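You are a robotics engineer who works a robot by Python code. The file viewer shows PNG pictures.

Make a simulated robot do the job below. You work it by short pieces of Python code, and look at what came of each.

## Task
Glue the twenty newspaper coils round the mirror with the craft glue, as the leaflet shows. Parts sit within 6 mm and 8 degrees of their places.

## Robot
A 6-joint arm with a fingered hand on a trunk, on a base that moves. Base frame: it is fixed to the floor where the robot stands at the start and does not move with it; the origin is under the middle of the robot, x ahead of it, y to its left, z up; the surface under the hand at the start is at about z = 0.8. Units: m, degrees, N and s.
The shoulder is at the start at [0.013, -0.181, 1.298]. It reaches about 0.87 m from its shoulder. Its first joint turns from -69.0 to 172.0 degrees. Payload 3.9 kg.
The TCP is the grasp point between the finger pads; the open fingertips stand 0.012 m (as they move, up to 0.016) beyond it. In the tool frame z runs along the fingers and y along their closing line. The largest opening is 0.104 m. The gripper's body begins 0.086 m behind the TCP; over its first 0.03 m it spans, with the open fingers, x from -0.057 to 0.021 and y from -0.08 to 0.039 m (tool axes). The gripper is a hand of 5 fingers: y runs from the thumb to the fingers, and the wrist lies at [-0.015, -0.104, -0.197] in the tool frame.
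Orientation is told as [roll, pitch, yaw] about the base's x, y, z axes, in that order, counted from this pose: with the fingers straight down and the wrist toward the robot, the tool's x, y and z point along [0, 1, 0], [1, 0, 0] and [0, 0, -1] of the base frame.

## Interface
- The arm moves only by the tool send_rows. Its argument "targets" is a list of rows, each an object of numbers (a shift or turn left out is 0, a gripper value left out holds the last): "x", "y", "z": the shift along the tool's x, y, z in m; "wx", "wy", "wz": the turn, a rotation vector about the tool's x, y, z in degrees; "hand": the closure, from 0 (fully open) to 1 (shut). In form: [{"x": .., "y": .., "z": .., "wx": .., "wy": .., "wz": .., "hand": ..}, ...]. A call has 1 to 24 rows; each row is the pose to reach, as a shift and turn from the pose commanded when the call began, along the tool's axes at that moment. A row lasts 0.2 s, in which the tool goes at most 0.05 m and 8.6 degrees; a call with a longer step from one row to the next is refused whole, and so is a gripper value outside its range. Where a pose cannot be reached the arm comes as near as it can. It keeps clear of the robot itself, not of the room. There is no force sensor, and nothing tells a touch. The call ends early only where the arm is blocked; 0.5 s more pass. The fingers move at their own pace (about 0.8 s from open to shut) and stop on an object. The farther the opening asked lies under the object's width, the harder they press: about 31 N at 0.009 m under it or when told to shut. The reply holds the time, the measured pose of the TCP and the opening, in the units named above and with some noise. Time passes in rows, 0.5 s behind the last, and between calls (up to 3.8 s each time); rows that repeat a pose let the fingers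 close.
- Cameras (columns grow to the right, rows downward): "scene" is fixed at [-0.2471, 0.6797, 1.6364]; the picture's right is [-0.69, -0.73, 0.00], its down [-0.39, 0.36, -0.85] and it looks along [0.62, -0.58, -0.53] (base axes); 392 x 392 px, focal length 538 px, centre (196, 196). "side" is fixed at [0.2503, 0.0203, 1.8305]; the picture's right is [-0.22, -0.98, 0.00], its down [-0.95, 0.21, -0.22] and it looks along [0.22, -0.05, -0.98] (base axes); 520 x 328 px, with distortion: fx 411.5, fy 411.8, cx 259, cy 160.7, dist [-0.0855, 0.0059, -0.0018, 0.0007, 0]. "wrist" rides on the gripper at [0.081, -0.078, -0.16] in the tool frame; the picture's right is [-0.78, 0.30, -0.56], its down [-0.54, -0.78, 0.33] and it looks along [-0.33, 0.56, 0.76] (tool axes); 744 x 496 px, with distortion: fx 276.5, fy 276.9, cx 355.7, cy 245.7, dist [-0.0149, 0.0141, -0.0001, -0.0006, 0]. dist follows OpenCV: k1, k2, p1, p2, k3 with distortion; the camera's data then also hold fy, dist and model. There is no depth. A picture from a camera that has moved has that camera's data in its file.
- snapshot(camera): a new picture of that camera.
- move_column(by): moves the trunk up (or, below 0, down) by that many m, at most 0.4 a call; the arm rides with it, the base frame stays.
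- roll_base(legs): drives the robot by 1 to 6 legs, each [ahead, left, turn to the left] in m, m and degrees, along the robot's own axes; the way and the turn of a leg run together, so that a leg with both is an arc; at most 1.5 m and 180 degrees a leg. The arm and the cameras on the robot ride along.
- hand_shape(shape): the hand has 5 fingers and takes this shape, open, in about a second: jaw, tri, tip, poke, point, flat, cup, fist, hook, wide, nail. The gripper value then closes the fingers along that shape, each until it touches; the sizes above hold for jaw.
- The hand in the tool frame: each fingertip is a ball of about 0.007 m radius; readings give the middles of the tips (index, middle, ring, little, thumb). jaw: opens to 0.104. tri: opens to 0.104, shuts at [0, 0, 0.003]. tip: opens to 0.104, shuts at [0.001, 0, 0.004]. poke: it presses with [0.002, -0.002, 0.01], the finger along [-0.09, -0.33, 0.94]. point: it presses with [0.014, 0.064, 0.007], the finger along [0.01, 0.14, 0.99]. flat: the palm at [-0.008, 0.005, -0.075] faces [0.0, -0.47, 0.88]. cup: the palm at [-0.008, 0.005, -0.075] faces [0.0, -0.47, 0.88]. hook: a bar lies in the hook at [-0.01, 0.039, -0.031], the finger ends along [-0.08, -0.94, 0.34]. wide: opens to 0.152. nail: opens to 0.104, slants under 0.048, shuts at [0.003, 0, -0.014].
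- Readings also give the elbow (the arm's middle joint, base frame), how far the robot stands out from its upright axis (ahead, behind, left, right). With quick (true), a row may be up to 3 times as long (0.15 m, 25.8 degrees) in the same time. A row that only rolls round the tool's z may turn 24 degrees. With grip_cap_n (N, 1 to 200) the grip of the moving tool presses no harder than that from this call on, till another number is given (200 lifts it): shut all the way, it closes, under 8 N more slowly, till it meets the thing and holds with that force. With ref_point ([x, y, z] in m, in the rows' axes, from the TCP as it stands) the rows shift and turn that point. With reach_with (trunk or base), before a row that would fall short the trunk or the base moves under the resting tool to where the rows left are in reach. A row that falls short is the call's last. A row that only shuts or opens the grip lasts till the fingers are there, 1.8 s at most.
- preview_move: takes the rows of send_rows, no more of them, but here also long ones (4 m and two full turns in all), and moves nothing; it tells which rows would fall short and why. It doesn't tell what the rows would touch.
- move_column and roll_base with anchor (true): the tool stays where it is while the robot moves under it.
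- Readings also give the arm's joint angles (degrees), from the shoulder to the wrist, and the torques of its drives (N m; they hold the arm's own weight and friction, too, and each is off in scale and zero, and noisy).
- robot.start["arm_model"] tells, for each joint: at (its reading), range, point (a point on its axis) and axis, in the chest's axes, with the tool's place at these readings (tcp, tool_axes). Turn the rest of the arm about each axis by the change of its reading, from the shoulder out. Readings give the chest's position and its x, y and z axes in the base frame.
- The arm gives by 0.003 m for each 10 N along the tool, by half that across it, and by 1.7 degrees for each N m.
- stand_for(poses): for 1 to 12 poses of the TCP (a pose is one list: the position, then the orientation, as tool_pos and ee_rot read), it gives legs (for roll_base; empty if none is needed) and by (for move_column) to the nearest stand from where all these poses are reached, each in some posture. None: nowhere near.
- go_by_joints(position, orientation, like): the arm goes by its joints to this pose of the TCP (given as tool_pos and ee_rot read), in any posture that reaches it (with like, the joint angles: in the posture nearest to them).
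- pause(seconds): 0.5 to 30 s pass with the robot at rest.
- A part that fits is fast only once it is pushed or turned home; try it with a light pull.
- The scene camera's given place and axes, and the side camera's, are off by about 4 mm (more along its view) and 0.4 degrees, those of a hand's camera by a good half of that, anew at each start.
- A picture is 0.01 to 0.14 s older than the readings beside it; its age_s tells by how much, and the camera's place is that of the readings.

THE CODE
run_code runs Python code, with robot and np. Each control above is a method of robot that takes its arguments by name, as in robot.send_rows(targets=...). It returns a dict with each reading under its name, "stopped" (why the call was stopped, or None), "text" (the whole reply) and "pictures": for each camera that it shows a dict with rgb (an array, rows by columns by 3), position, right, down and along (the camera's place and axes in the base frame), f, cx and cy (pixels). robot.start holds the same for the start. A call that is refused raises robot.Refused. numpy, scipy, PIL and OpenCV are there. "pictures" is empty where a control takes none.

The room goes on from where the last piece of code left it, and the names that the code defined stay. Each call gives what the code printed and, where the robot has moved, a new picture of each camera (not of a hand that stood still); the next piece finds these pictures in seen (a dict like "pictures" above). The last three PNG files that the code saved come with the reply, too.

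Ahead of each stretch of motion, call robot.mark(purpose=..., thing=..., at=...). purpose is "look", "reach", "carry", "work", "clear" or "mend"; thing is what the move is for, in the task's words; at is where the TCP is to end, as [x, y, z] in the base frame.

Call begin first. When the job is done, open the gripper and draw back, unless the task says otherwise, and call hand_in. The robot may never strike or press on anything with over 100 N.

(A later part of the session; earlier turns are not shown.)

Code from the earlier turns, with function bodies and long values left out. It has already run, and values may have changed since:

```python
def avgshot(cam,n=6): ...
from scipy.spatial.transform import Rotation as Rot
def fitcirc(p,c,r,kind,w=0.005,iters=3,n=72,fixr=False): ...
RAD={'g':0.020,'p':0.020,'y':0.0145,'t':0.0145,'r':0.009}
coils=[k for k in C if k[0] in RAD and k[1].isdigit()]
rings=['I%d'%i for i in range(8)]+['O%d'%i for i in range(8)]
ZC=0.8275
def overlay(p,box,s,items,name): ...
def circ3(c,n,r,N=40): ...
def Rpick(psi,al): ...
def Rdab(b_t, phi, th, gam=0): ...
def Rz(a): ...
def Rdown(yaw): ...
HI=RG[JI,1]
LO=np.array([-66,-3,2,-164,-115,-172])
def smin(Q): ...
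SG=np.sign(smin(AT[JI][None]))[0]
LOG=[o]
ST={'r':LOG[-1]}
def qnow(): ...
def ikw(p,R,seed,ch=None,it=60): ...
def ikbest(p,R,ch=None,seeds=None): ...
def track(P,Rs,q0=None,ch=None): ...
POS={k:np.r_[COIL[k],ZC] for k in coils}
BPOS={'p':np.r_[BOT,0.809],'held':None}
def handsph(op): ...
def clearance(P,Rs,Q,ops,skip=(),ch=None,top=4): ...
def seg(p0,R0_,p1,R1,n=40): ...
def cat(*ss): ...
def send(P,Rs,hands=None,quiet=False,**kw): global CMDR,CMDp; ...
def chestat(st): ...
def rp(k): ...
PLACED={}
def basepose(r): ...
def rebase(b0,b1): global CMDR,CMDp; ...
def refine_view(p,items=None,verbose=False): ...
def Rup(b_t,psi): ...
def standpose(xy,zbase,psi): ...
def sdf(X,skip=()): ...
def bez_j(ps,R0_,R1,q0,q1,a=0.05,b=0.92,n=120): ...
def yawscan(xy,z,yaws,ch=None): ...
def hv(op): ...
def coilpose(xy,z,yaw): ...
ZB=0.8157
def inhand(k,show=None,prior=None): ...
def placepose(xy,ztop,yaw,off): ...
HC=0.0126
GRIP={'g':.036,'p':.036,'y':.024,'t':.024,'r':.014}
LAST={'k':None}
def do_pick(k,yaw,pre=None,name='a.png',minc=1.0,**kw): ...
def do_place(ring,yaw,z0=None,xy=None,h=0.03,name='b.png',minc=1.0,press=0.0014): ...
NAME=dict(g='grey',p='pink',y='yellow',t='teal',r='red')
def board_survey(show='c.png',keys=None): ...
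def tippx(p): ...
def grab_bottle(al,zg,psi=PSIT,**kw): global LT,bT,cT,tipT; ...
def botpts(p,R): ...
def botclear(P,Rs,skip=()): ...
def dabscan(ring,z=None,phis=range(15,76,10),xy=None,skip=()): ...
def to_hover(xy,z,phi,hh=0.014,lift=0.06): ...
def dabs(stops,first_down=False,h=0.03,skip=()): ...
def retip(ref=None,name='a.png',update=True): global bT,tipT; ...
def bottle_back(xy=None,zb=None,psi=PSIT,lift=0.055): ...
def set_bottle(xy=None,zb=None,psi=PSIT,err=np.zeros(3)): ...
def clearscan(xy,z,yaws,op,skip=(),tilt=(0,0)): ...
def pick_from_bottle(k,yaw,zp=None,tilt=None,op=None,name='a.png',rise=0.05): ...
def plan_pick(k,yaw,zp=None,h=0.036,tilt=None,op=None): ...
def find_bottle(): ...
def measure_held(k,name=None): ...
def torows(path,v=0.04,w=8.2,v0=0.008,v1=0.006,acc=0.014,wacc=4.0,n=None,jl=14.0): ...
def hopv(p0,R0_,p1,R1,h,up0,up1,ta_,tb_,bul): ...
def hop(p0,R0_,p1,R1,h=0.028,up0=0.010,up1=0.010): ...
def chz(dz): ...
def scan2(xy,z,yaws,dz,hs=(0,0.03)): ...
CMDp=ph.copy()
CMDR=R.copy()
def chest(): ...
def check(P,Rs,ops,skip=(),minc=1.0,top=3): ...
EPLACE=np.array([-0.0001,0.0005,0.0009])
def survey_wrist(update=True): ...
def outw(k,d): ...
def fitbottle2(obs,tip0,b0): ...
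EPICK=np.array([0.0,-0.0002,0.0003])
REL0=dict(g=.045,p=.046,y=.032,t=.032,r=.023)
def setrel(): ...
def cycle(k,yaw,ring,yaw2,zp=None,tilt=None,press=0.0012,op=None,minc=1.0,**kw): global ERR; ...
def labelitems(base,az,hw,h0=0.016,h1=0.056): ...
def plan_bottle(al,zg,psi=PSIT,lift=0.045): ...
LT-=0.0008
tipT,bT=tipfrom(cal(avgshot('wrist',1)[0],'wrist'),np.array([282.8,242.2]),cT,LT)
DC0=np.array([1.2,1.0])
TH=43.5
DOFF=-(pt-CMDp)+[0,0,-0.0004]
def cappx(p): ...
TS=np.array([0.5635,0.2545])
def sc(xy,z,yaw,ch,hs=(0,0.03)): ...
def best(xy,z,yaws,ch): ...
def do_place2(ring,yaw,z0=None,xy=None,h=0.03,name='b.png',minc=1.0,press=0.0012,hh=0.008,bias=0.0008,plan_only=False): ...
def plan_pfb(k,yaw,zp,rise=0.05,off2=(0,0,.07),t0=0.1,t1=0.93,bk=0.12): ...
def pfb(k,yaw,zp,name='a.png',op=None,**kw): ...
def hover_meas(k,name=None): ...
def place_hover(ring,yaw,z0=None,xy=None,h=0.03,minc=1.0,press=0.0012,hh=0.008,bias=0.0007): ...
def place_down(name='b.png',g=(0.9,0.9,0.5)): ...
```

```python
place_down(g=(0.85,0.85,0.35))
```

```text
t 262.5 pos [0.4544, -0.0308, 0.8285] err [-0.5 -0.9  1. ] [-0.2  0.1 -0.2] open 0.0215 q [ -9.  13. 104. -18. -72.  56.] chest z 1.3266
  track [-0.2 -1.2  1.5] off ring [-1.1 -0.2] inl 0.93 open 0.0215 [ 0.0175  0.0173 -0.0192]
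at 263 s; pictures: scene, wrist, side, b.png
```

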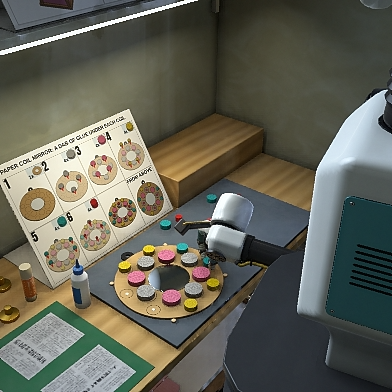

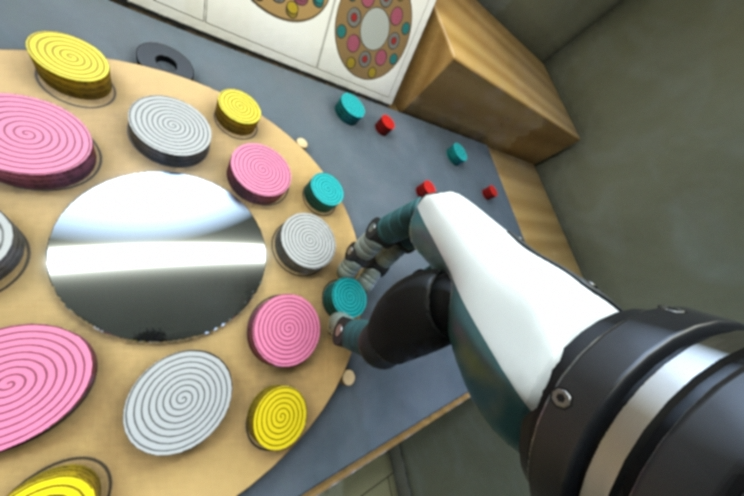

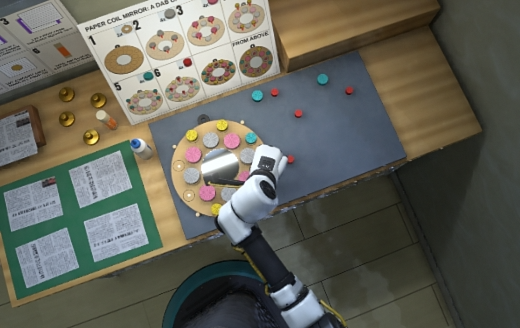

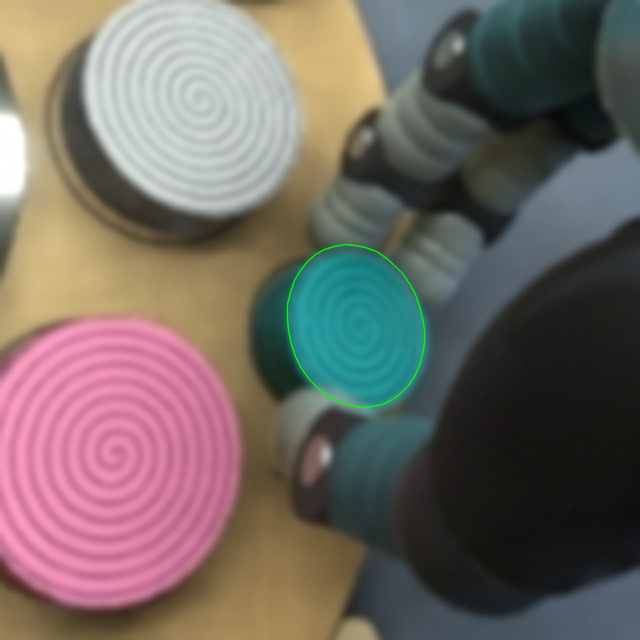

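```python
print(survey_wrist())
p,_=avgshot('wrist',4); wv,n=refine_view(p,rings+[k for k in coils if k not in PLACED])
def cdetail(xy,z,yaw,op,skip,tilt=(0,0)):
    R=Rdown(yaw)@Rot.from_euler('xy',tilt,degrees=True).as_matrix(); H=handsph(op); X=np.r_[xy,z]+R[:,1]*.0012+H[:,:3]@R.T; D=sdf(X,('table','board')+tuple(skip))
    return sorted([(round(float((d-H[:,3]).min()*1e3),1),k,int((d-H[:,3]).argmin())) for k,d in D.items()])[:3]
for yaw in (-50,-45,-40,-35):
    for tl in (0,3): print(yaw,tl,cdetail(POS['t2'][:2],ZC+0.001,yaw,0.039,('t2',),(tl,0)))
print(Rdown(-40)@Rot.from_euler('xy',(3,0),degrees=True).as_matrix())
```

```text
refine n 4 [ 0.53 -0.32  0.41  0.    0.01  0.01] res 0.18
{'g3': ('I0', [-1.1, -0.7], 0.96), 'g4': ('I4', [-0.6, 2.0], 0.94), 'g2': ('I6', [1.0, -1.2], 0.89), 'p3': ('I5', [-1.9, 0.8], 1.0), 'p4': ('I7', [-0.7, 2.1], 0.89), 'y3': ('O4', [1.2, 0.9], 0.96), 'y2': ('O7', [2.6, 0.1], 0.94), 'y4': ('O0', [4.3, 1.5], 0.96), 't3': ('O6', [1.6, -0.8], 0.83), 't4': ('O5', [-1.5, -0.1], 0.94)}
-50 0 [(2.7, 'r2', 4), (9.7, 'box', 3), (71.7, 'r3', 10)]
-50 3 [(2.9, 'r2', 4), (8.1, 'box', 3), (74.0, 'r3', 8)]
-45 0 [(4.6, 'r2', 4), (6.7, 'box', 3), (71.7, 'r3', 10)]
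-45 3 [(4.7, 'r2', 4), (5.0, 'box', 3), (73.9, 'r3', 8)]
-40 0 [(4.1, 'box', 3), (6.7, 'r2', 4), (71.9, 'r3', 10)]
-40 3 [(2.1, 'box', 3), (6.8, 'r2', 4), (74.2, 'r3', 8)]
-35 0 [(1.7, 'box', 3), (9.0, 'r2', 4), (72.6, 'r3', 10)]
-35 3 [(-0.4, 'box', 3), (9.0, 'r2', 4), (74.6, 'r3', 8)]
[[ 0.6428  0.765  -0.0401]
 [ 0.766  -0.6419  0.0336]
 [ 0.     -0.0523 -0.9986]]
at 263 s; pictures: none, as the robot has not moved
```

```python
setrel(); ERR=EPICK; do_pick('t2',-44,zp=ZC+0.0012,name='c.png',op=0.040)
```

```text
release at 0.0320
  hop (0.03, 0.95, 0)
pick t2
  rows 13 ik 0.0000 qend [ 39.  31.  24.  -6. -42.  54.] j1min 13 smin 25 dq 13 [(5.2, 'p3', 'h8', 0), (5.4, 'r2', 'h4', 11), (5.8, 'box', 'h3', 11)]
t 267.6 pos [0.6588, -0.2403, 0.8228] err [ 1.8 -1.4 -0.9] [0.1 0.1 0.1] open 0.0221 q [ 39.  31.  24.  -6. -42.  54.] chest z 1.3288
  track err [ 0.8 -1.8 -0.8] in hand [-0.6 -0.1  0.1] inl 0.75 open 0.0221 tips y [ 0.0173  0.0173 -0.02  ]
at 268 s; pictures: scene, wrist, side, c.png
```

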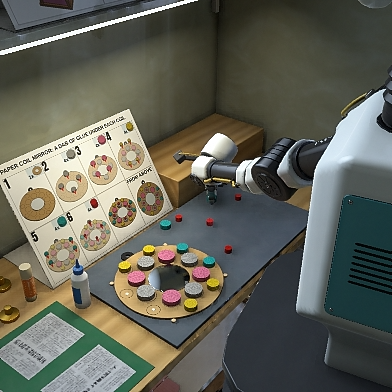

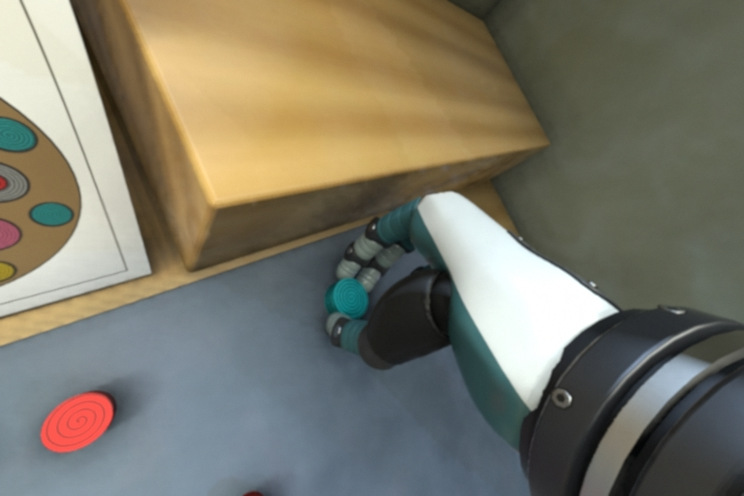

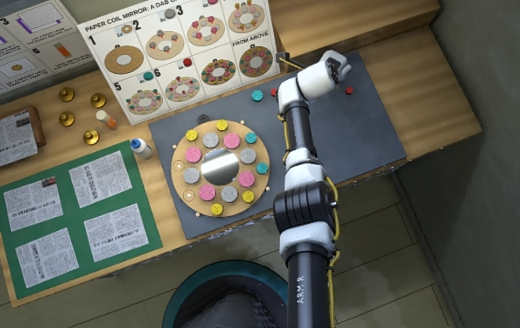

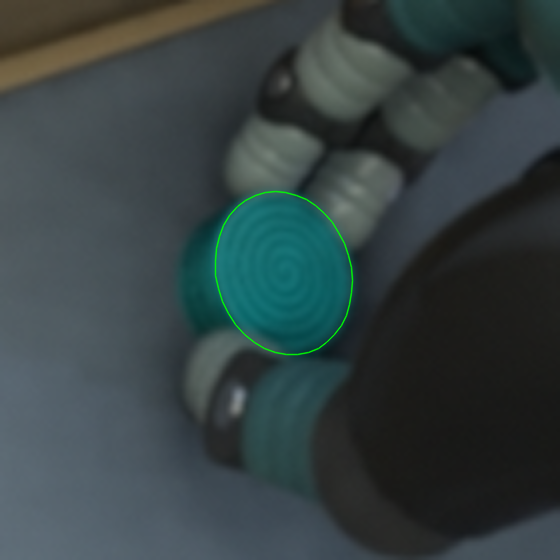

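```python
b=basepose(ST['r'])
for dy in (0,15):
    ch=chestat([b[0],b[1],b[2]+dy,0.03]); ch=(ch[0]+[-.0015,-.006,-.003],ch[1])
    print(dy,'bottle',[(al,ikbest(np.r_[TS,0.862],Rpick(97,al),ch,seeds=[[20,20,70,80,-48,0]])) for al in (18,23)])
    for ring in ('I0','I2','I4','I6'):
        s=''
        for phi in range(0,100,10):
            R=Rdab(bT,phi,43.5); p=np.r_[rp(ring),ZB+HC+0.002]-R@tipT; q,m=ikbest(p,R,ch,seeds=[[0,20,100,50,-40,-140]]); s+=' %d:%d'%(phi,m)
        print('  ',ring,s)
```

```text
0 bottle [(18, (array([ 18.4014,  12.8044,  66.1798,  87.0269, -42.7902,  -3.5076]), np.float64(43.92940080995799))), (23, (array([ 17.223 ,  11.5345,  70.8593,  76.1413, -42.6045,   3.1205]), np.float64(43.6033582477042)))]
   I0  0:4 10:7 20:15 30:31 40:49 50:54 60:26 70:-99 80:-99 90:-99
   I2  0:-33 10:-34 20:-31 30:-17 40:2 50:23 60:44 70:22 80:0 90:-99
   I4  0:-15 10:-14 20:-4 30:17 40:43 50:48 60:42 70:3 80:-99 90:-99
   I6  0:29 10:31 20:49 30:51 40:41 50:34 60:1 70:-99 80:-99 90:-99
15 bottle [(18, (array([  2.828 ,  29.4631,  77.8842, 105.0001, -28.4654,  -1.9566]), np.float64(31.93296655178529))), (23, (array([  1.6204,  28.2142,  82.764 ,  88.3643, -27.5309,  10.4661]), np.float64(32.916500050247706)))]
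   I0  0:47 10:35 20:25 30:30 40:39 50:28 60:21 70:-99 80:-99 90:-99
   I2  0:3 10:10 20:17 30:24 40:42 50:52 60:40 70:32 80:-99 90:-99
   I4  0:25 10:33 20:20 30:14 40:-99 50:27 60:8 70:-99 80:-99 90:-99
   I6  0:47 10:32 20:20 30:23 40:-99 50:-99 60:-99 70:-99 80:-99 90:-99
at 268 s; pictures: none, as the robot has not moved
```

```python
print(LO,HI)
cp0,cR0=chest()
def chturn(dy,sh=(0,0)): M=Rz(dy); c=np.r_[b[:2],0]; return M@(cp0-c)+c+np.r_[sh,0],M@cR0
for dy,sh in ((11,(0,0)),(13,(0,0)),(12,(-0.02,0.0)),(10,(0,0.02))):
    ch=chturn(dy,sh)
    print(dy,sh,'O1',ikbest(np.r_[rp('O1'),ZB+HC],Rdown(-2),ch)[0].round(0),ikbest(np.r_[rp('O1'),ZB+HC+.03],Rdown(-2),ch)[0].round(0),'O2',int(sc(rp('O2'),ZB+HC,43,ch)),'r2',best(POS['r2'][:2],ZC,(-50,-40,-30),ch),'bottle',int(ikbest(np.r_[TS,0.862],Rpick(97,20),ch,seeds=[[20,20,70,80,-48,0]])[1]))
    for ring in ('I0','I2','I4','I6'):
        s=''
        for phi in range(0,70,10):
            R=Rdab(bT,phi,43.5); p=np.r_[rp(ring),ZB+HC+0.002]-R@tipT; q,m=ikbest(p,R,ch,seeds=[[0,20,100,50,-40,-140]]); s+=' %d:%d'%(phi,m)
        print('  ',ring,s)
```

```text
[ -66   -3    2 -164 -115 -172] [170. 147. 144. 164. 115. 172.]
11 (0, 0) O1 [  2.   0.  95. -21. -66.  37.] [  3.   0. 100. -21. -72.  35.] O2 42 r2 32@-30 bottle 36
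   I0  0:35 10:31 20:30 30:46 40:45 50:35 60:33
   I2  0:-7 10:-2 20:1 30:10 40:29 50:54 60:47
   I4  0:13 10:25 20:13 30:11 40:48 50:35 60:16
   I6  0:41 10:27 20:11 30:-99 40:18 50:1 60:-99
13 (0, 0) O1 [  1.   2.  96. -20. -67.  40.] [  1.   3. 101. -20. -73.  38.] O2 50 r2 35@-40 bottle 34
   I0  0:41 10:32 20:26 30:39 40:42 50:32 60:28
   I2  0:-2 10:3 20:8 30:16 40:34 50:54 60:44
   I4  0:18 10:29 20:16 30:8 40:31 50:33 60:11
   I6  0:44 10:29 20:16 30:18 40:-99 50:-99 60:-99
12 (-0.02, 0.0) O1 [  4.   3.  92. -19. -66.  39.] [  5.   3.  97. -18. -72.  37.] O2 51 r2 -99@-30 bottle 36
   I0  0:41 10:31 20:29 30:43 40:42 50:34 60:28
   I2  0:0 10:5 20:10 30:19 40:38 50:53 60:44
   I4  0:21 10:29 20:15 30:5 40:43 50:33 60:13
   I6  0:42 10:27 20:11 30:-99 40:17 50:-99 60:-99
10 (0, 0.02) O1 [  1.   2.  96. -19. -66.  37.] [  2.   2. 101. -18. -72.  35.] O2 52 r2 10@-30 bottle 37
   I0  0:40 10:30 20:30 30:45 40:42 50:32 60:22
   I2  0:-2 10:3 20:7 30:18 40:38 50:52 60:43
   I4  0:22 10:25 20:12 30:-99 40:40 50:29 60:-99
   I6  0:40 10:24 20:11 30:-99 40:15 50:-99 60:-99
at 268 s; pictures: none, as the robot has not moved
```

```python
DY=11.5; c=np.r_[b[:2],0]
pO=np.r_[rp('O1'),ZB+HC+0.034]; ppre=Rz(-DY)@(pO-c)+c; Rpre=Rdown(-2-DY)
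up_=CMDp+[-0.002,0,0.016]
path=cat(seg(CMDp,CMDR,up_,CMDR,10),bez_j([up_,up_+[-0.006,0,0.03],ppre+[0.03,-0.05,0.004],ppre],CMDR,Rpre,qnow(),ikbest(ppre,Rpre)[0],0.2,0.97))
a,b_=torows(path,v=0.045,v0=0.007,v1=0.008,acc=0.011,w=8.5,wacc=8)
check(a,b_,0.024,skip=('t2','table','board'),minc=3)
# swept check of the turn
Q,_=track(a,b_); sw=[(Rz(t)@(ppre-c)+c,Rz(t)@Rpre) for t in np.linspace(0,DY+1,6)]
for (p_,R_),t in zip(sw,np.linspace(0,DY+1,6)): print(round(t,1),clearance([p_],[R_],Q[-1:],0.024,('t2','table','board'),ch=chturn(t),top=2))
robot.mark(purpose="carry",thing="teal coil",at=np.r_[rp('O1'),ZB+HC].round(3).tolist())
POS.pop('t2'); send(a,b_)
f,off,pt=hover_meas('t2'); LAST['off']=off
b0=basepose(ST['r']); o=robot.roll_base(legs=[[0,0,DY]]); ST['r']=o; LOG.append(o); b1=basepose(o); print(o['stopped'],b0,b1,o['time_s'])
e0=pt-CMDp; rebase(b0,b1); print('CMD',CMDp,'read',o['tool_pos'],o['ee_rot'])
p,wv,pt,Rt=inhand('t2'); print('vis',pt,'diff',((pt-CMDp)*1e3).round(1),'before',(e0*1e3).round(1),np.degrees(Rot.from_matrix(Rt@CMDR.T).as_rotvec()).round(2))
```

```text
rows 12 ik 0.0000 qend [  3.   1. 101. -20. -73.  36.] j1min 1 smin 40 dq 12 [(7.7, 'box', 'h3', 0), (9.8, 'r2', 'h4', 0), (21.9, 'p4', 'h0', 9)]
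0.0 [(25.7, 'p4', 'h4', 0), (26.6, 'g3', 'h0', 0)]
2.5 [(24.9, 'g3', 'h0', 0), (25.4, 'p1', 'h0', 0)]
5.0 [(20.5, 'p1', 'h0', 0), (23.6, 'g1', 'h8', 0)]
7.5 [(20.5, 'p1', 'h0', 0), (21.5, 'g1', 'h8', 0)]
10.0 [(20.5, 'p1', 'h4', 0), (21.5, 'g1', 'h8', 0)]
12.5 [(28.0, 'p1', 'h4', 0), (28.2, 'g1', 'h8', 0)]
t 270.5 pos [0.4953, 0.0691, 0.8653] err [0.4 1.4 3. ] [ 0.1 -0.1  0.1] open 0.0218 q [  2.   1. 101. -20. -73.  36.] chest z 1.3266
  hover in hand [-0.3 -0.1  0.1] inl 0.60 open 0.0218 tips y [ 0.0153  0.0173 -0.0195] track [ 0.4 -0.2  1.6]
None [-0.0264  0.1847 21.2   ] [-0.0263  0.1802 32.5   ] 271.5
CMD [0.5078 0.1676 0.8623] read [0.5078, 0.1747, 0.8635] [0.0, 0.1, -2.0]
vis [0.508  0.1741 0.8633] diff [0.2 6.6 1. ] before [ 0.4 -0.2  1.6] [-0.03  0.04  0.29]
at 272 s; pictures: scene, wrist, side
```

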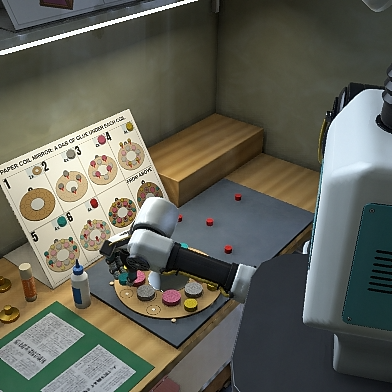

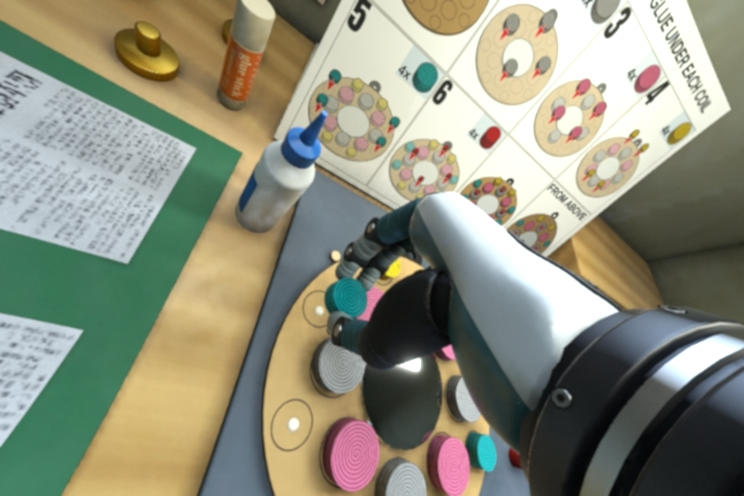

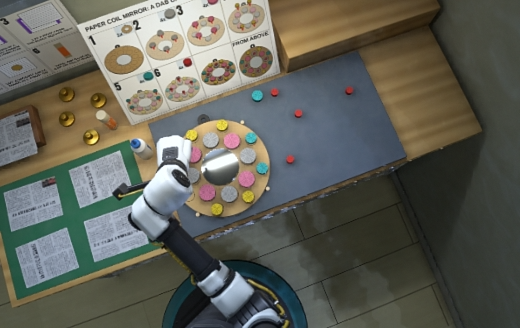

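```python
CMDp=np.r_[(pt[:2]+np.array(o['tool_pos'][:2]))/2-[0.0004,0.0001],CMDp[2]]; CMDR=Rz(0.22)@CMDR
print(CMDp,np.array(ST['r']['fingertips']),qnow())
f,off,pt=hover_meas('t2','a.png')
print('model',np.round(ikw(CMDp,CMDR,qnow(),None,15)[0]-qnow(),1))
for yaw in (-8,-5,-2,1,4): print(yaw,cdetail(rp('O1')-0.0016*Rdown(yaw)[:2,1],ZB+HC-0.0003,yaw,0.032,()),ikbest(np.r_[rp('O1'),ZB+HC],Rdown(yaw))[0].round(1))
```

```text
[0.5075 0.1743 0.8623] [[ 0.0089  0.0153  0.0041]
 [-0.0098  0.0173  0.0036]
 [-0.0246 -0.0044 -0.0664]
 [-0.0369 -0.0052 -0.0705]
 [ 0.0007 -0.019   0.0029]] [  2.5   1.1 101.2 -19.9 -73.   35.4]
  hover in hand [-0.2  0.1  0.1] inl 0.44 open 0.0218 tips y [ 0.0153  0.0173 -0.019 ] track [ 0.5 -0.2  1. ]
model [ 0.   0.1  0.   0.1 -0.   0.2]
-8 [(2.5, 'p1', 4), (5.8, 'g1', 8), (29.9, 'y4', 5)] [  2.6  -0.2  93.9 -25.1 -68.6  44.1]
-5 [(3.6, 'p1', 4), (4.6, 'g1', 8), (30.4, 'y4', 5)] [  2.1   0.5  94.7 -22.9 -67.7  41.1]
-2 [(3.4, 'g1', 8), (4.9, 'p1', 4), (31.1, 'y4', 5)] [  1.7   1.2  95.5 -20.7 -66.9  38.1]
1 [(2.3, 'g1', 8), (6.1, 'p1', 4), (31.9, 'y4', 5)] [  1.2   2.   96.3 -18.3 -66.2  35. ]
4 [(1.1, 'g1', 8), (7.3, 'p1', 4), (32.9, 'y4', 5)] [  0.8   2.8  97.  -15.8 -65.5  32. ]
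at 272 s; pictures: a.png
```

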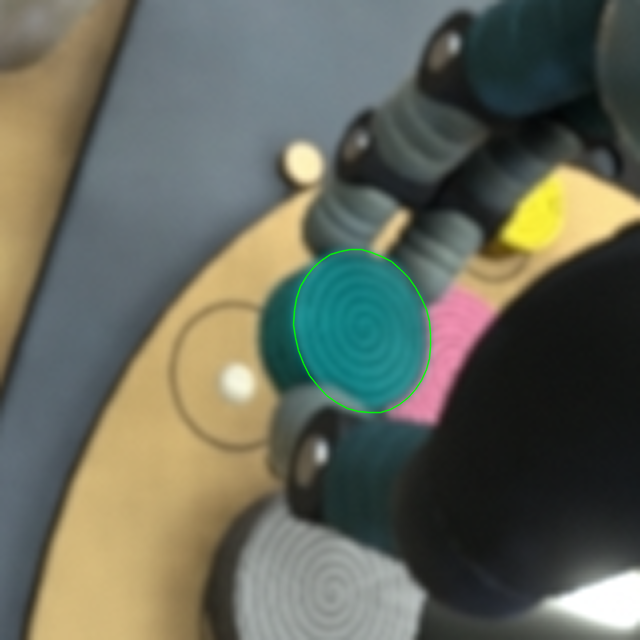

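```python
k='t2'; ring='O1'; yaw=-3.5; xy=rp(ring)+[0.0002,0.0007]; hh=0.009
R=Rdown(yaw); ctop=np.r_[xy,ZB+HC-0.0012]-R[:,1]*0.0005; pp=ctop-R@LAST['off']-np.array([0.0003,-0.0002,0.0006]); ph=pp+[0,0,hh]
a,b_=torows(seg(CMDp,CMDR,ph,R),v=0.012,v0=0.007,v1=0.004,acc=0.008)
check(np.r_[a,[pp]*2],np.r_[b_,[R]*2],np.r_[[0.024]*(len(a)+1),[0.032]],skip=[k,'table','board'],minc=2)
robot.mark(purpose="carry",thing="teal coil",at=pp.round(3).tolist()); send(a,b_)
LAST.update(ring=ring,ctop=ctop,pp=pp,hh=hh,c0=np.r_[rp(ring),ZB+HC])
f,off,pt=hover_meas(k,'a.png'); e=f['c']-(ctop+[0,0,hh]); LAST.update(e=e,off2=off,inl=f['inl']); print('  hover err',(e*1e3).round(1))
if np.linalg.norm(off-LAST['off'])<0.001 and np.abs(e).max()<0.003:
    LAST['inl']=1; place_down(g=(0.85,0.85,0.35))
```

```text
rows 5 ik 0.0000 qend [  2.   1.  95. -22. -67.  40.] j1min 1 smin 94 dq 2 [(5.0, 'g1', 'h8', 4), (5.4, 'p1', 'h4', 4), (31.2, 'y4', 'h5', 4)]
t 272.6 pos [0.507, 0.1752, 0.8376] err [-0.2  0.1  2. ] [0.1 0.1 0.4] open 0.0218 q [  2.   1.  97. -22. -69.  39.] chest z 1.3274
  hover in hand [-0.2  0.4  0.1] inl 0.69 open 0.0218 tips y [ 0.0153  0.0173 -0.019 ] track [-0.7 -1.8  1. ]
  hover err [-0.5 -1.5  0.3]
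t 274.1 pos [0.5065, 0.1766, 0.8283] err [-1.2  0.2  1.8] [0.1 0.1 0.4] open 0.0221 q [  2.   1.  95. -22. -67.  39.] chest z 1.3274
  track [-0.4 -1.7  2.3] off ring [-0.1  0.3] inl 0.71 open 0.0221 [ 0.0153  0.0173 -0.0192]
at 274 s; pictures: scene, wrist, side, a.png, b.png
```

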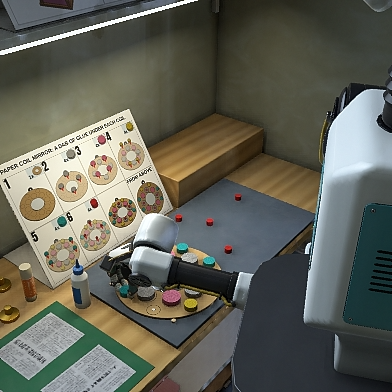

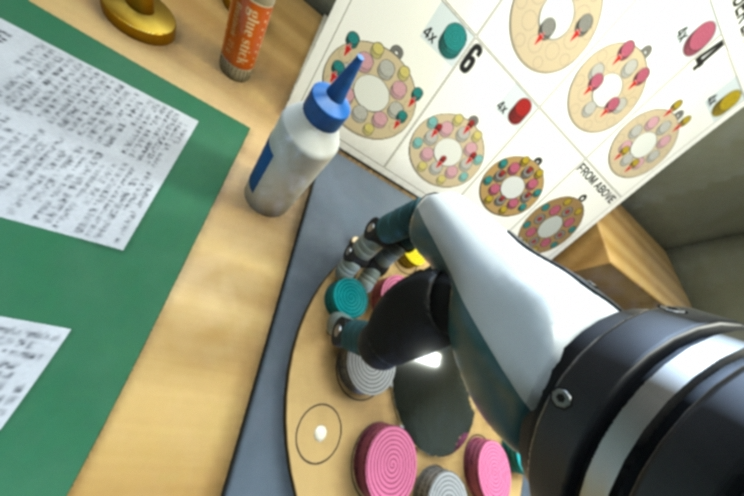

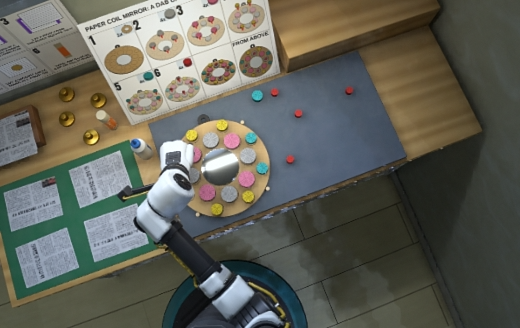

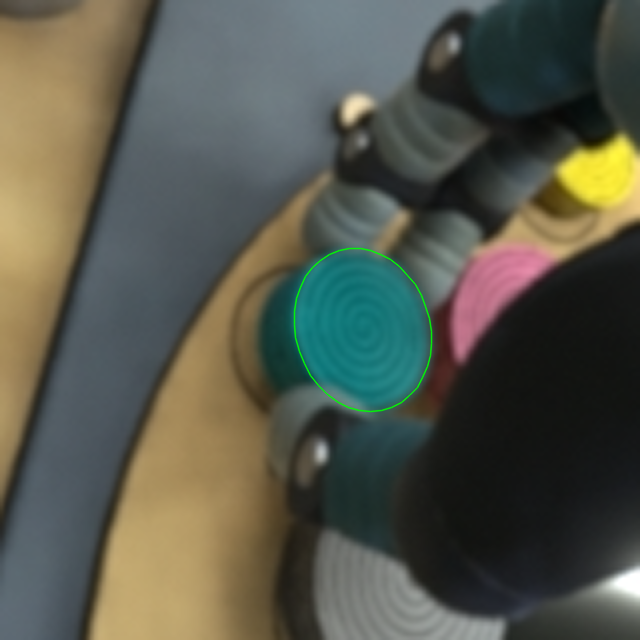

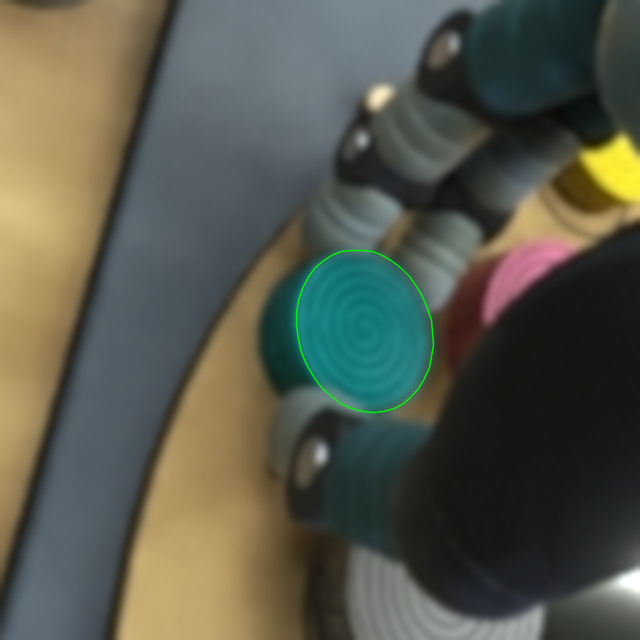

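```python
CMDp=CMDp+[-0.0001,-0.0008,0]
setrel(); ERR=EPICK; do_pick('t1',14,zp=ZC+0.0012,name='c.png')
assert abs(LAST['off'][1])<0.0035 and -0.001<LAST['off'][2]<0.0028
place_hover('O2',43,hh=0.009)
```

```text
release at 0.0320
  hop (0.03, 0.95, 0)
pick t1
  rows 12 ik 0.0000 qend [  5.  42.  71.  37. -45.   9.] j1min 1 smin 64 dq 10 [(5.6, 'g1', 'h8', 0), (5.9, 'p1', 'h4', 0), (9.5, 'card', 'h5', 10)]
t 279.0 pos [0.6496, -0.0582, 0.8251] err [1.  1.1 1.4] [0.3 0.1 0.3] open 0.0223 q [  5.  42.  72.  37. -45.   9.] chest z 1.3274
  track err [ 1.2 -0.8  1.9] in hand [-0.3  1.   2.8] inl 0.83 open 0.0223 tips y [ 0.0183  0.0173 -0.0192]
  hop (0.03, 0.95, 0)
place t1 on O2
  rows 13 ik 0.0000 qend [-14.  12. 115.  15. -64.  -6.] j1min 12 smin 66 dq 8 [(6.0, 'p2', 'h8', 12), (6.9, 'g1', 'h4', 12), (21.3, 'card', 'h5', 0)]
t 281.9 pos [0.4257, 0.161, 0.8413] err [-0.8  0.1  3.3] [-0.1  0.1  0.1] open 0.0194 q [-14.  13. 117.  16. -65.  -5.] chest z 1.3276
  hover in hand [-0.3  0.6  2.8] inl 0.71 open 0.0194 tips y [ 0.0183  0.0173 -0.0192] track [ 0.1 -0.8  1.7]
  hover err [-0.1 -1.6  0.8]
at 282 s; pictures: scene, wrist, side, c.png, a.png
```

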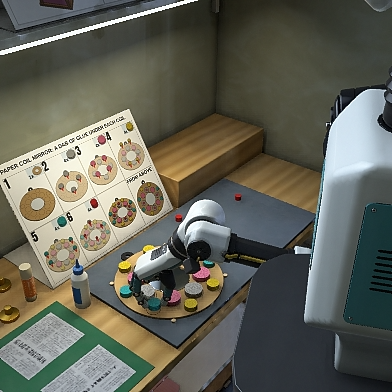

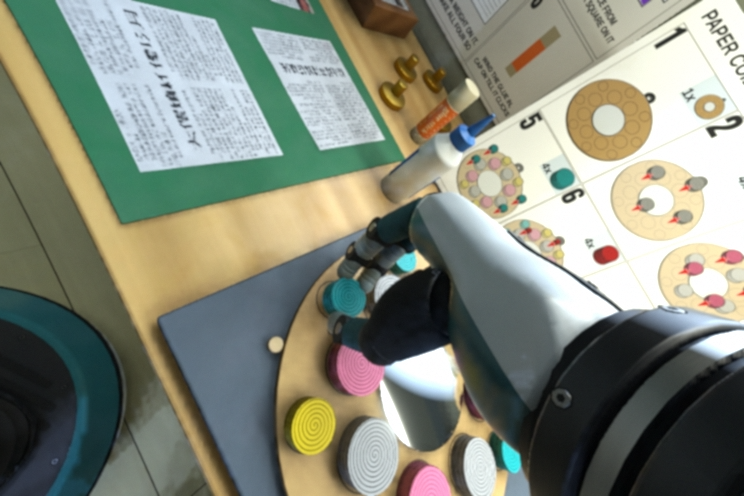

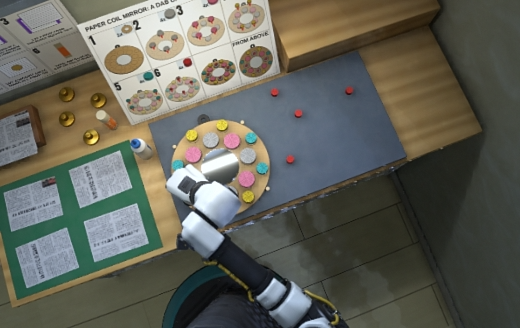

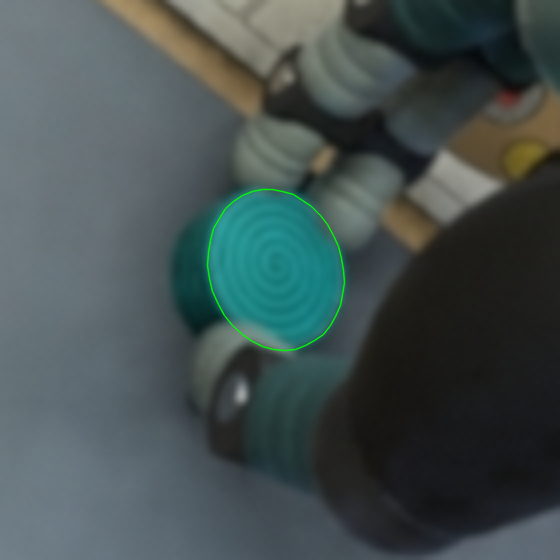

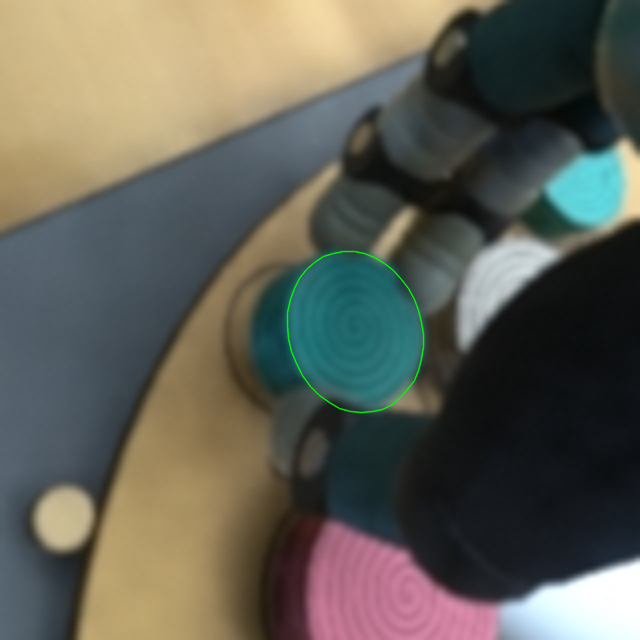

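```python
place_down(g=(0.9,0.9,0.8))
print(ST['r']['joint torques'],LOG[-2]['joint torques'])
```

```text
t 282.9 pos [0.4266, 0.1622, 0.831] err [-0.  -0.2  2.7] [-0.1  0.1  0.1] open 0.0197 q [-13.  12. 115.  15. -64.  -6.] chest z 1.3276
  track [ 1.2 -0.2  2.2] off ring [0.2 0.1] inl 0.64 open 0.0197 [ 0.0183  0.0173 -0.0192]
[6.58, 3.96, -0.06, 8.51, -0.87, 0.6, 0.03] [6.93, 4.22, -0.12, 8.9, -0.93, 0.52, 0.02]
at 283 s; pictures: scene, wrist, side, b.png
```

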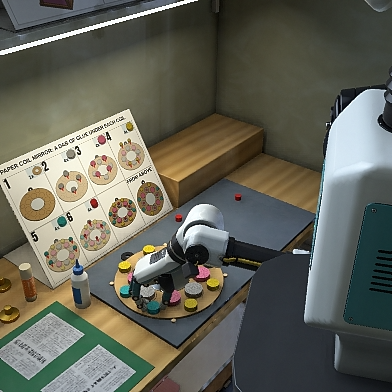

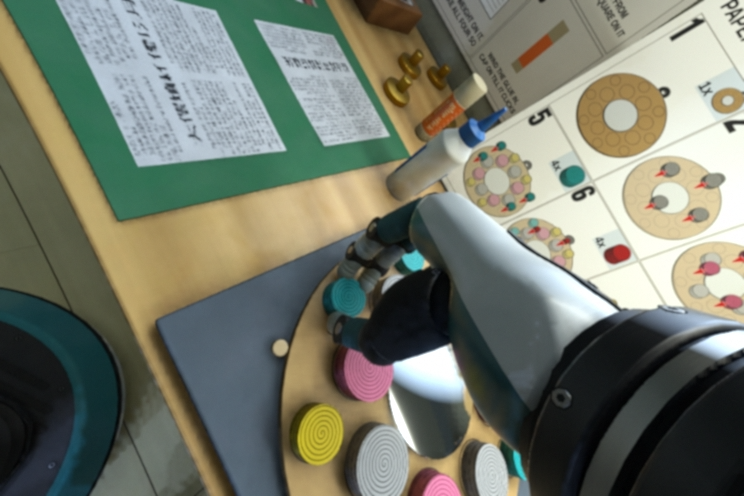

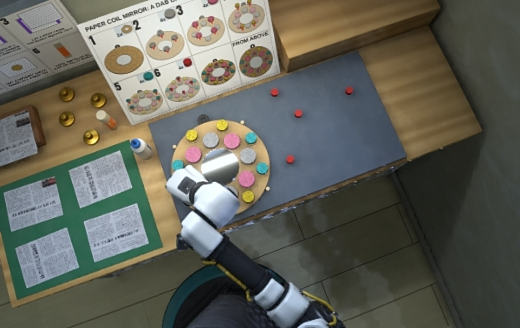

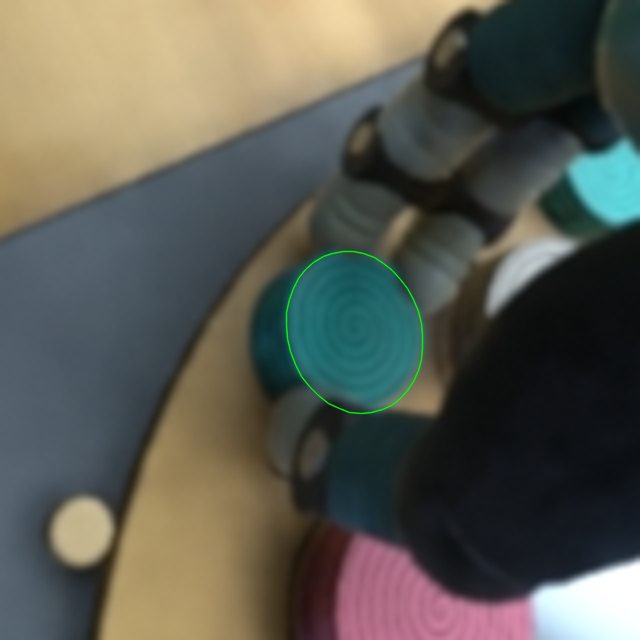

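```python
for o in LOG[-16:]: print(o['time_s'],o['tool_pos'],o['joint torques'])
print(survey_wrist())
```

```text
242.1 [0.5637, 0.253, 0.8745] [16.16, 4.87, -0.19, 9.58, 0.37, 0.44, -0.03]
244.3 [0.5669, 0.2542, 0.8611] [16.36, 4.01, -0.18, 8.7, 0.21, 0.34, -0.04]
249.2 [0.4603, -0.3654, 0.8235] [5.18, 24.23, -0.16, 1.18, -0.05, 0.29, 0.01]
252.4 [0.5375, -0.0195, 0.8342] [10.56, 11.83, -0.1, 7.71, -0.94, 0.62, 0.0]
253.5 [0.5385, -0.0202, 0.8283] [9.3, 10.92, -0.15, 5.52, -0.6, 0.26, -0.03]
259.0 [0.5148, -0.2731, 0.8242] [6.77, 19.62, -0.17, 4.32, -1.24, 0.3, 0.01]
261.5 [0.456, -0.0328, 0.8333] [6.97, 6.93, -0.18, 8.48, -1.34, 0.38, 0.05]
262.5 [0.4544, -0.0308, 0.8285] [7.25, 5.12, -0.15, 7.14, -1.0, 0.3, 0.01]
267.6 [0.6588, -0.2403, 0.8228] [18.19, 12.85, -0.16, 6.82, -1.16, 0.36, 0.04]
270.5 [0.4953, 0.0691, 0.8653] [11.35, 2.31, -0.15, 8.79, -1.17, 0.42, 0.01]
271.5 [0.5078, 0.1747, 0.8635] [11.0, 2.38, -0.11, 8.19, -1.32, 0.44, 0.01]
272.6 [0.507, 0.1752, 0.8376] [10.53, 1.16, -0.12, 8.16, -1.35, 0.52, 0.08]
274.1 [0.5065, 0.1766, 0.8283] [10.35, 0.94, -0.14, 8.23, -1.27, 0.46, 0.03]
279.0 [0.6496, -0.0582, 0.8251] [11.33, 18.34, -0.06, 6.04, -0.99, 0.58, 0.01]
281.9 [0.4257, 0.161, 0.8413] [6.93, 4.22, -0.12, 8.9, -0.93, 0.52, 0.02]
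282.9 [0.4266, 0.1622, 0.831] [6.58, 3.96, -0.06, 8.51, -0.87, 0.6, 0.03]
{'g4': ('I4', [0.9, 0.1], 0.65), 'y1': ('O3', [-0.1, 0.6], 0.93), 't1': ('O2', [1.4, -0.7], 0.62)}
at 283 s; pictures: none, as the robot has not moved
```

```python
POS['t1']=np.r_[rp('O2')+[0.0004,0],ZB+HC]
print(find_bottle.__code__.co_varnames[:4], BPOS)
setrel()
for al,zg in ((18,0.861),(20,0.862),(22,0.863)):
    P,Rs,ops,H=plan_bottle(al,zg); Q,E=track(P,Rs)
    print(al,len(P),'E %.4f'%E.max(),'smin %.0f'%(smin(Q)*SG*1000).min(),'j1 %.0f'%Q[:,1].min(),Q[-1].round(0),clearance(P[3:-2],Rs[3:-2],Q[3:-2],ops[3:-2],top=4))
```

```text
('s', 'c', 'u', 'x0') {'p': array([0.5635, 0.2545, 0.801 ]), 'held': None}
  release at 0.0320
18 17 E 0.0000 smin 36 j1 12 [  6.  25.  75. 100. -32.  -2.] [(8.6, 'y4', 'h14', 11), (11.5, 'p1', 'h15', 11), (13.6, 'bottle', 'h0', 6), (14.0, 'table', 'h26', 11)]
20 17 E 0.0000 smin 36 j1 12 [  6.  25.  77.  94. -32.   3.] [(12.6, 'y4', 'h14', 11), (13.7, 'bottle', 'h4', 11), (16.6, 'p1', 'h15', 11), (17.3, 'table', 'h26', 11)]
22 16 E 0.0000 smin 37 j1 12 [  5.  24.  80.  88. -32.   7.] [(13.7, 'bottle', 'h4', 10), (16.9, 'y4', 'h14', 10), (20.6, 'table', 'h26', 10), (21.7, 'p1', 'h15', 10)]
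at 283 s; pictures: none, as the robot has not moved
```

```python
robot.mark(purpose="work",thing="teal coil",at=(CMDp-[0,0,0.0014]).round(3).tolist())
pd=CMDp-[0,0,0.0014]; o=send(np.array([pd,pd]),np.array([CMDR]*2)); print(o['joint torques'])
grab_bottle(18,0.861)
```

```text
t 283.4 pos [0.4264, 0.1622, 0.8306] err [-0.2 -0.2  3.7] [-0.1  0.   0.1] open 0.0197 q [-14.  12. 115.  15. -64.  -6.] chest z 1.3276
[5.22, 4.18, -0.16, 7.5, -0.75, 0.4, 0.0]
  rows 4 ik 0.0000 qend [-13.  25. 117.  34. -62.   3.] j1min 12 smin 76 dq 13 [(7.3, 'p2', 'h8', 0), (7.9, 'g1', 'h4', 0), (29.8, 't2', 'h5', 0)]
  rows 12 ik 0.0000 qend [  6.  25.  75. 100. -32.  -2.] j1min 25 smin 36 dq 18 [(8.6, 'y4', 'h14', 11), (11.5, 'p1', 'h15', 11), (13.5, 'bottle', 'h0', 6), (14.0, 'table', 'h26', 11)]
t 289.6 pos [0.5647, 0.2519, 0.8651] err [ 1.2 -0.2  3.4] [-0.   0.1  0.1] open 0.0275 q [  6.  25.  76.  99. -32.  -0.] chest z 1.327
[[0.0076, 0.0183, 0.0037], [-0.0093, 0.0194, 0.0035]] [-0.0007, -0.0261, 0.0029]
  track err [ 1.  -0.6  2.5] 1
  tip px [282.7981 244.483 ] tipT [ 0.0598 -0.0022 -0.0164] b world [-0.0127  0.0245  0.9996] L 0.062067269306319894
at 290 s; pictures: scene, wrist, side, a.png
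```

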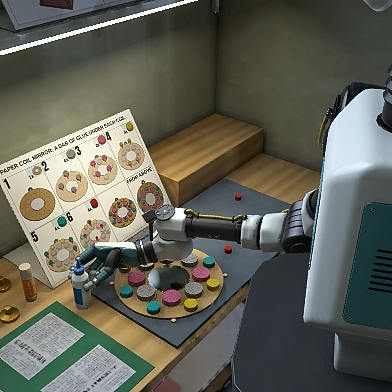

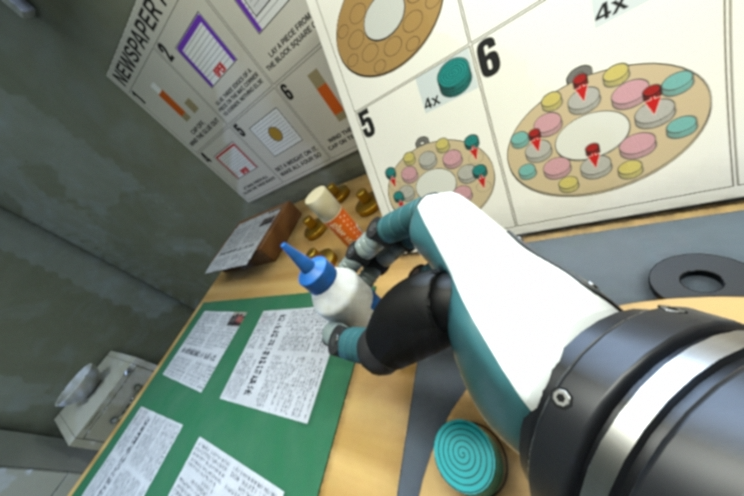

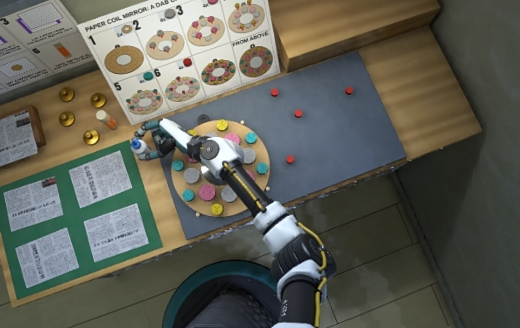

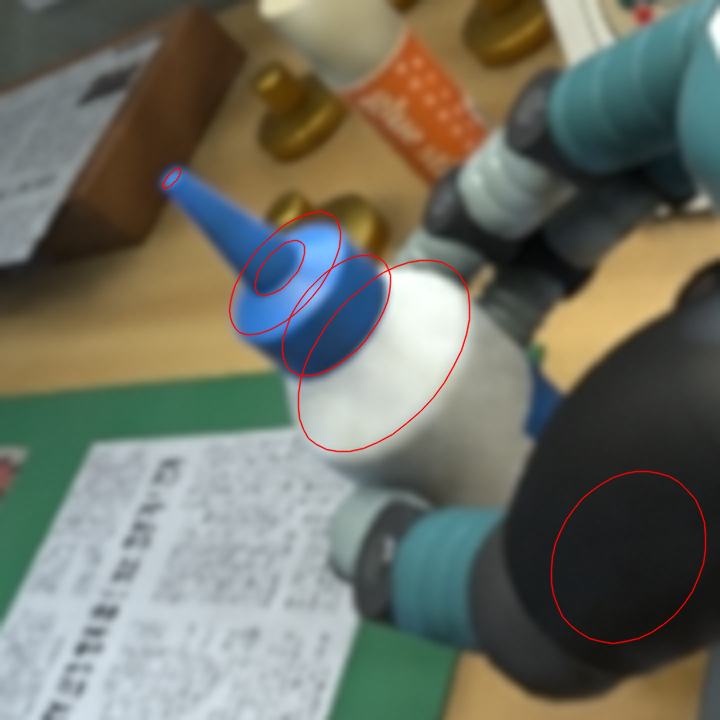

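```python
cT=np.array([0.0002,-0.0024,0.001]); r_=retip(); print(tipT,bT,LT,TH,DOFF,DC0)
G={PLACED[k]:k for k in PLACED if k[0]=='g'}
print(board_survey(keys=list(PLACED)))
for ring in ('I0','I2','I4','I6'): print(ring,((POS[G[ring]][:2]-rp(ring))*1e3).round(1)); dabscan(ring,z=ZB+HC,phis=range(-5,66,7),skip=(G[ring],))
```

```text
n 1 track err [ 0.8 -1.   1.5] tip px [282.8 244.5] cap res [-0.5  0.5] 1050 GOOD tip shift [-0.  0.  0.] tip rel None tilt 1.8
[ 0.0598 -0.0022 -0.0164] [ 0.9598  0.0037 -0.2805] 0.062067269306319894 43.5 [ 0.0002  0.0002 -0.0001] [1.2 1. ]
{'g3': ('I0', [-2.0, -1.5], 0.31), 'g4': ('I4', [0.0, 2.1], 0.57), 'g2': ('I6', [1.3, -0.9], 0.58), 'g1': ('I2', [3.3, 1.2], 0.65), 'p3': ('I5', [-0.1, 1.9], 0.32), 'p4': ('I7', [-0.5, 2.3], 0.42), 'p2': ('I3', [1.5, -0.6], 0.78), 'p1': ('I1', [0.6, 0.8], 0.18), 'y3': ('O4', [1.0, 2.6], 0.22), 'y1': ('O3', [-1.0, 2.7], 0.68), 'y2': ('O7', [2.9, 0.2], 0.69), 'y4': ('O0', [4.3, 3.1], 0.47), 't3': ('O6', [1.9, -1.4], 0.57), 't4': ('O5', [-1.0, -0.2], 0.74), 't2': ('O1', [-0.9, 1.5], 0.62), 't1': ('O2', [-1.8, 0.4], 0.53)}
I0 [-1.1 -0.7]
I0  | -5: s32 b21 h24 | 2: s37 b22 h22 | 9: s43 b24 h21 | 16: s49 b22 h20 | 23: s58 b21 h20 | 30: s68 b20 h20 | 37: s66 b19 h20 | 44: s58 b18 h20 | 51: s51 b17 h20 | 58: s45 b17 h20 | 65: s45 b17 h20
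I2 [2.6 1.1]
I2  | -5: s-13 b17 h20 | 2: s-10 b18 h20 | 9: s-7 b17 h20 | 16: s-2 b16 h20 | 23: s4 b16 h20 | 30: s13 b15 h20 | 37: s26 b15 h20 | 44: s40 b15 h21 | 51: s56 b15 h23 | 58: s64 b16 h23 | 65: s58 b17 h23
I4 [0.9 0.1]
I4  | -5: s4 b23 h25 | 2: s10 b25 h24 | 9: s16 b27 h21 | 16: s24 b25 h20 | 23: s34 b23 h20 | 30: s46 b22 h20 | 37: s61 b20 h20 | 44: s69 b19 h20 | 51: s59 b18 h20 | 58: s45 b17 h20 | 65: s31 b17 h20
I6 [ 1.  -1.2]
I6  | -5: s62 b17 h20 | 2: s56 b18 h20 | 9: s50 b19 h20 | 16: s44 b18 h20 | 23: s40 b18 h20 | 30: s39 b18 h20 | 37: s41 b18 h20 | 44: s36 b18 h21 | 51: s24 b18 h23 | 58: s4 b19 h24 | 65: s-99 b20 h25
at 290 s; pictures: a.png, c.png
```

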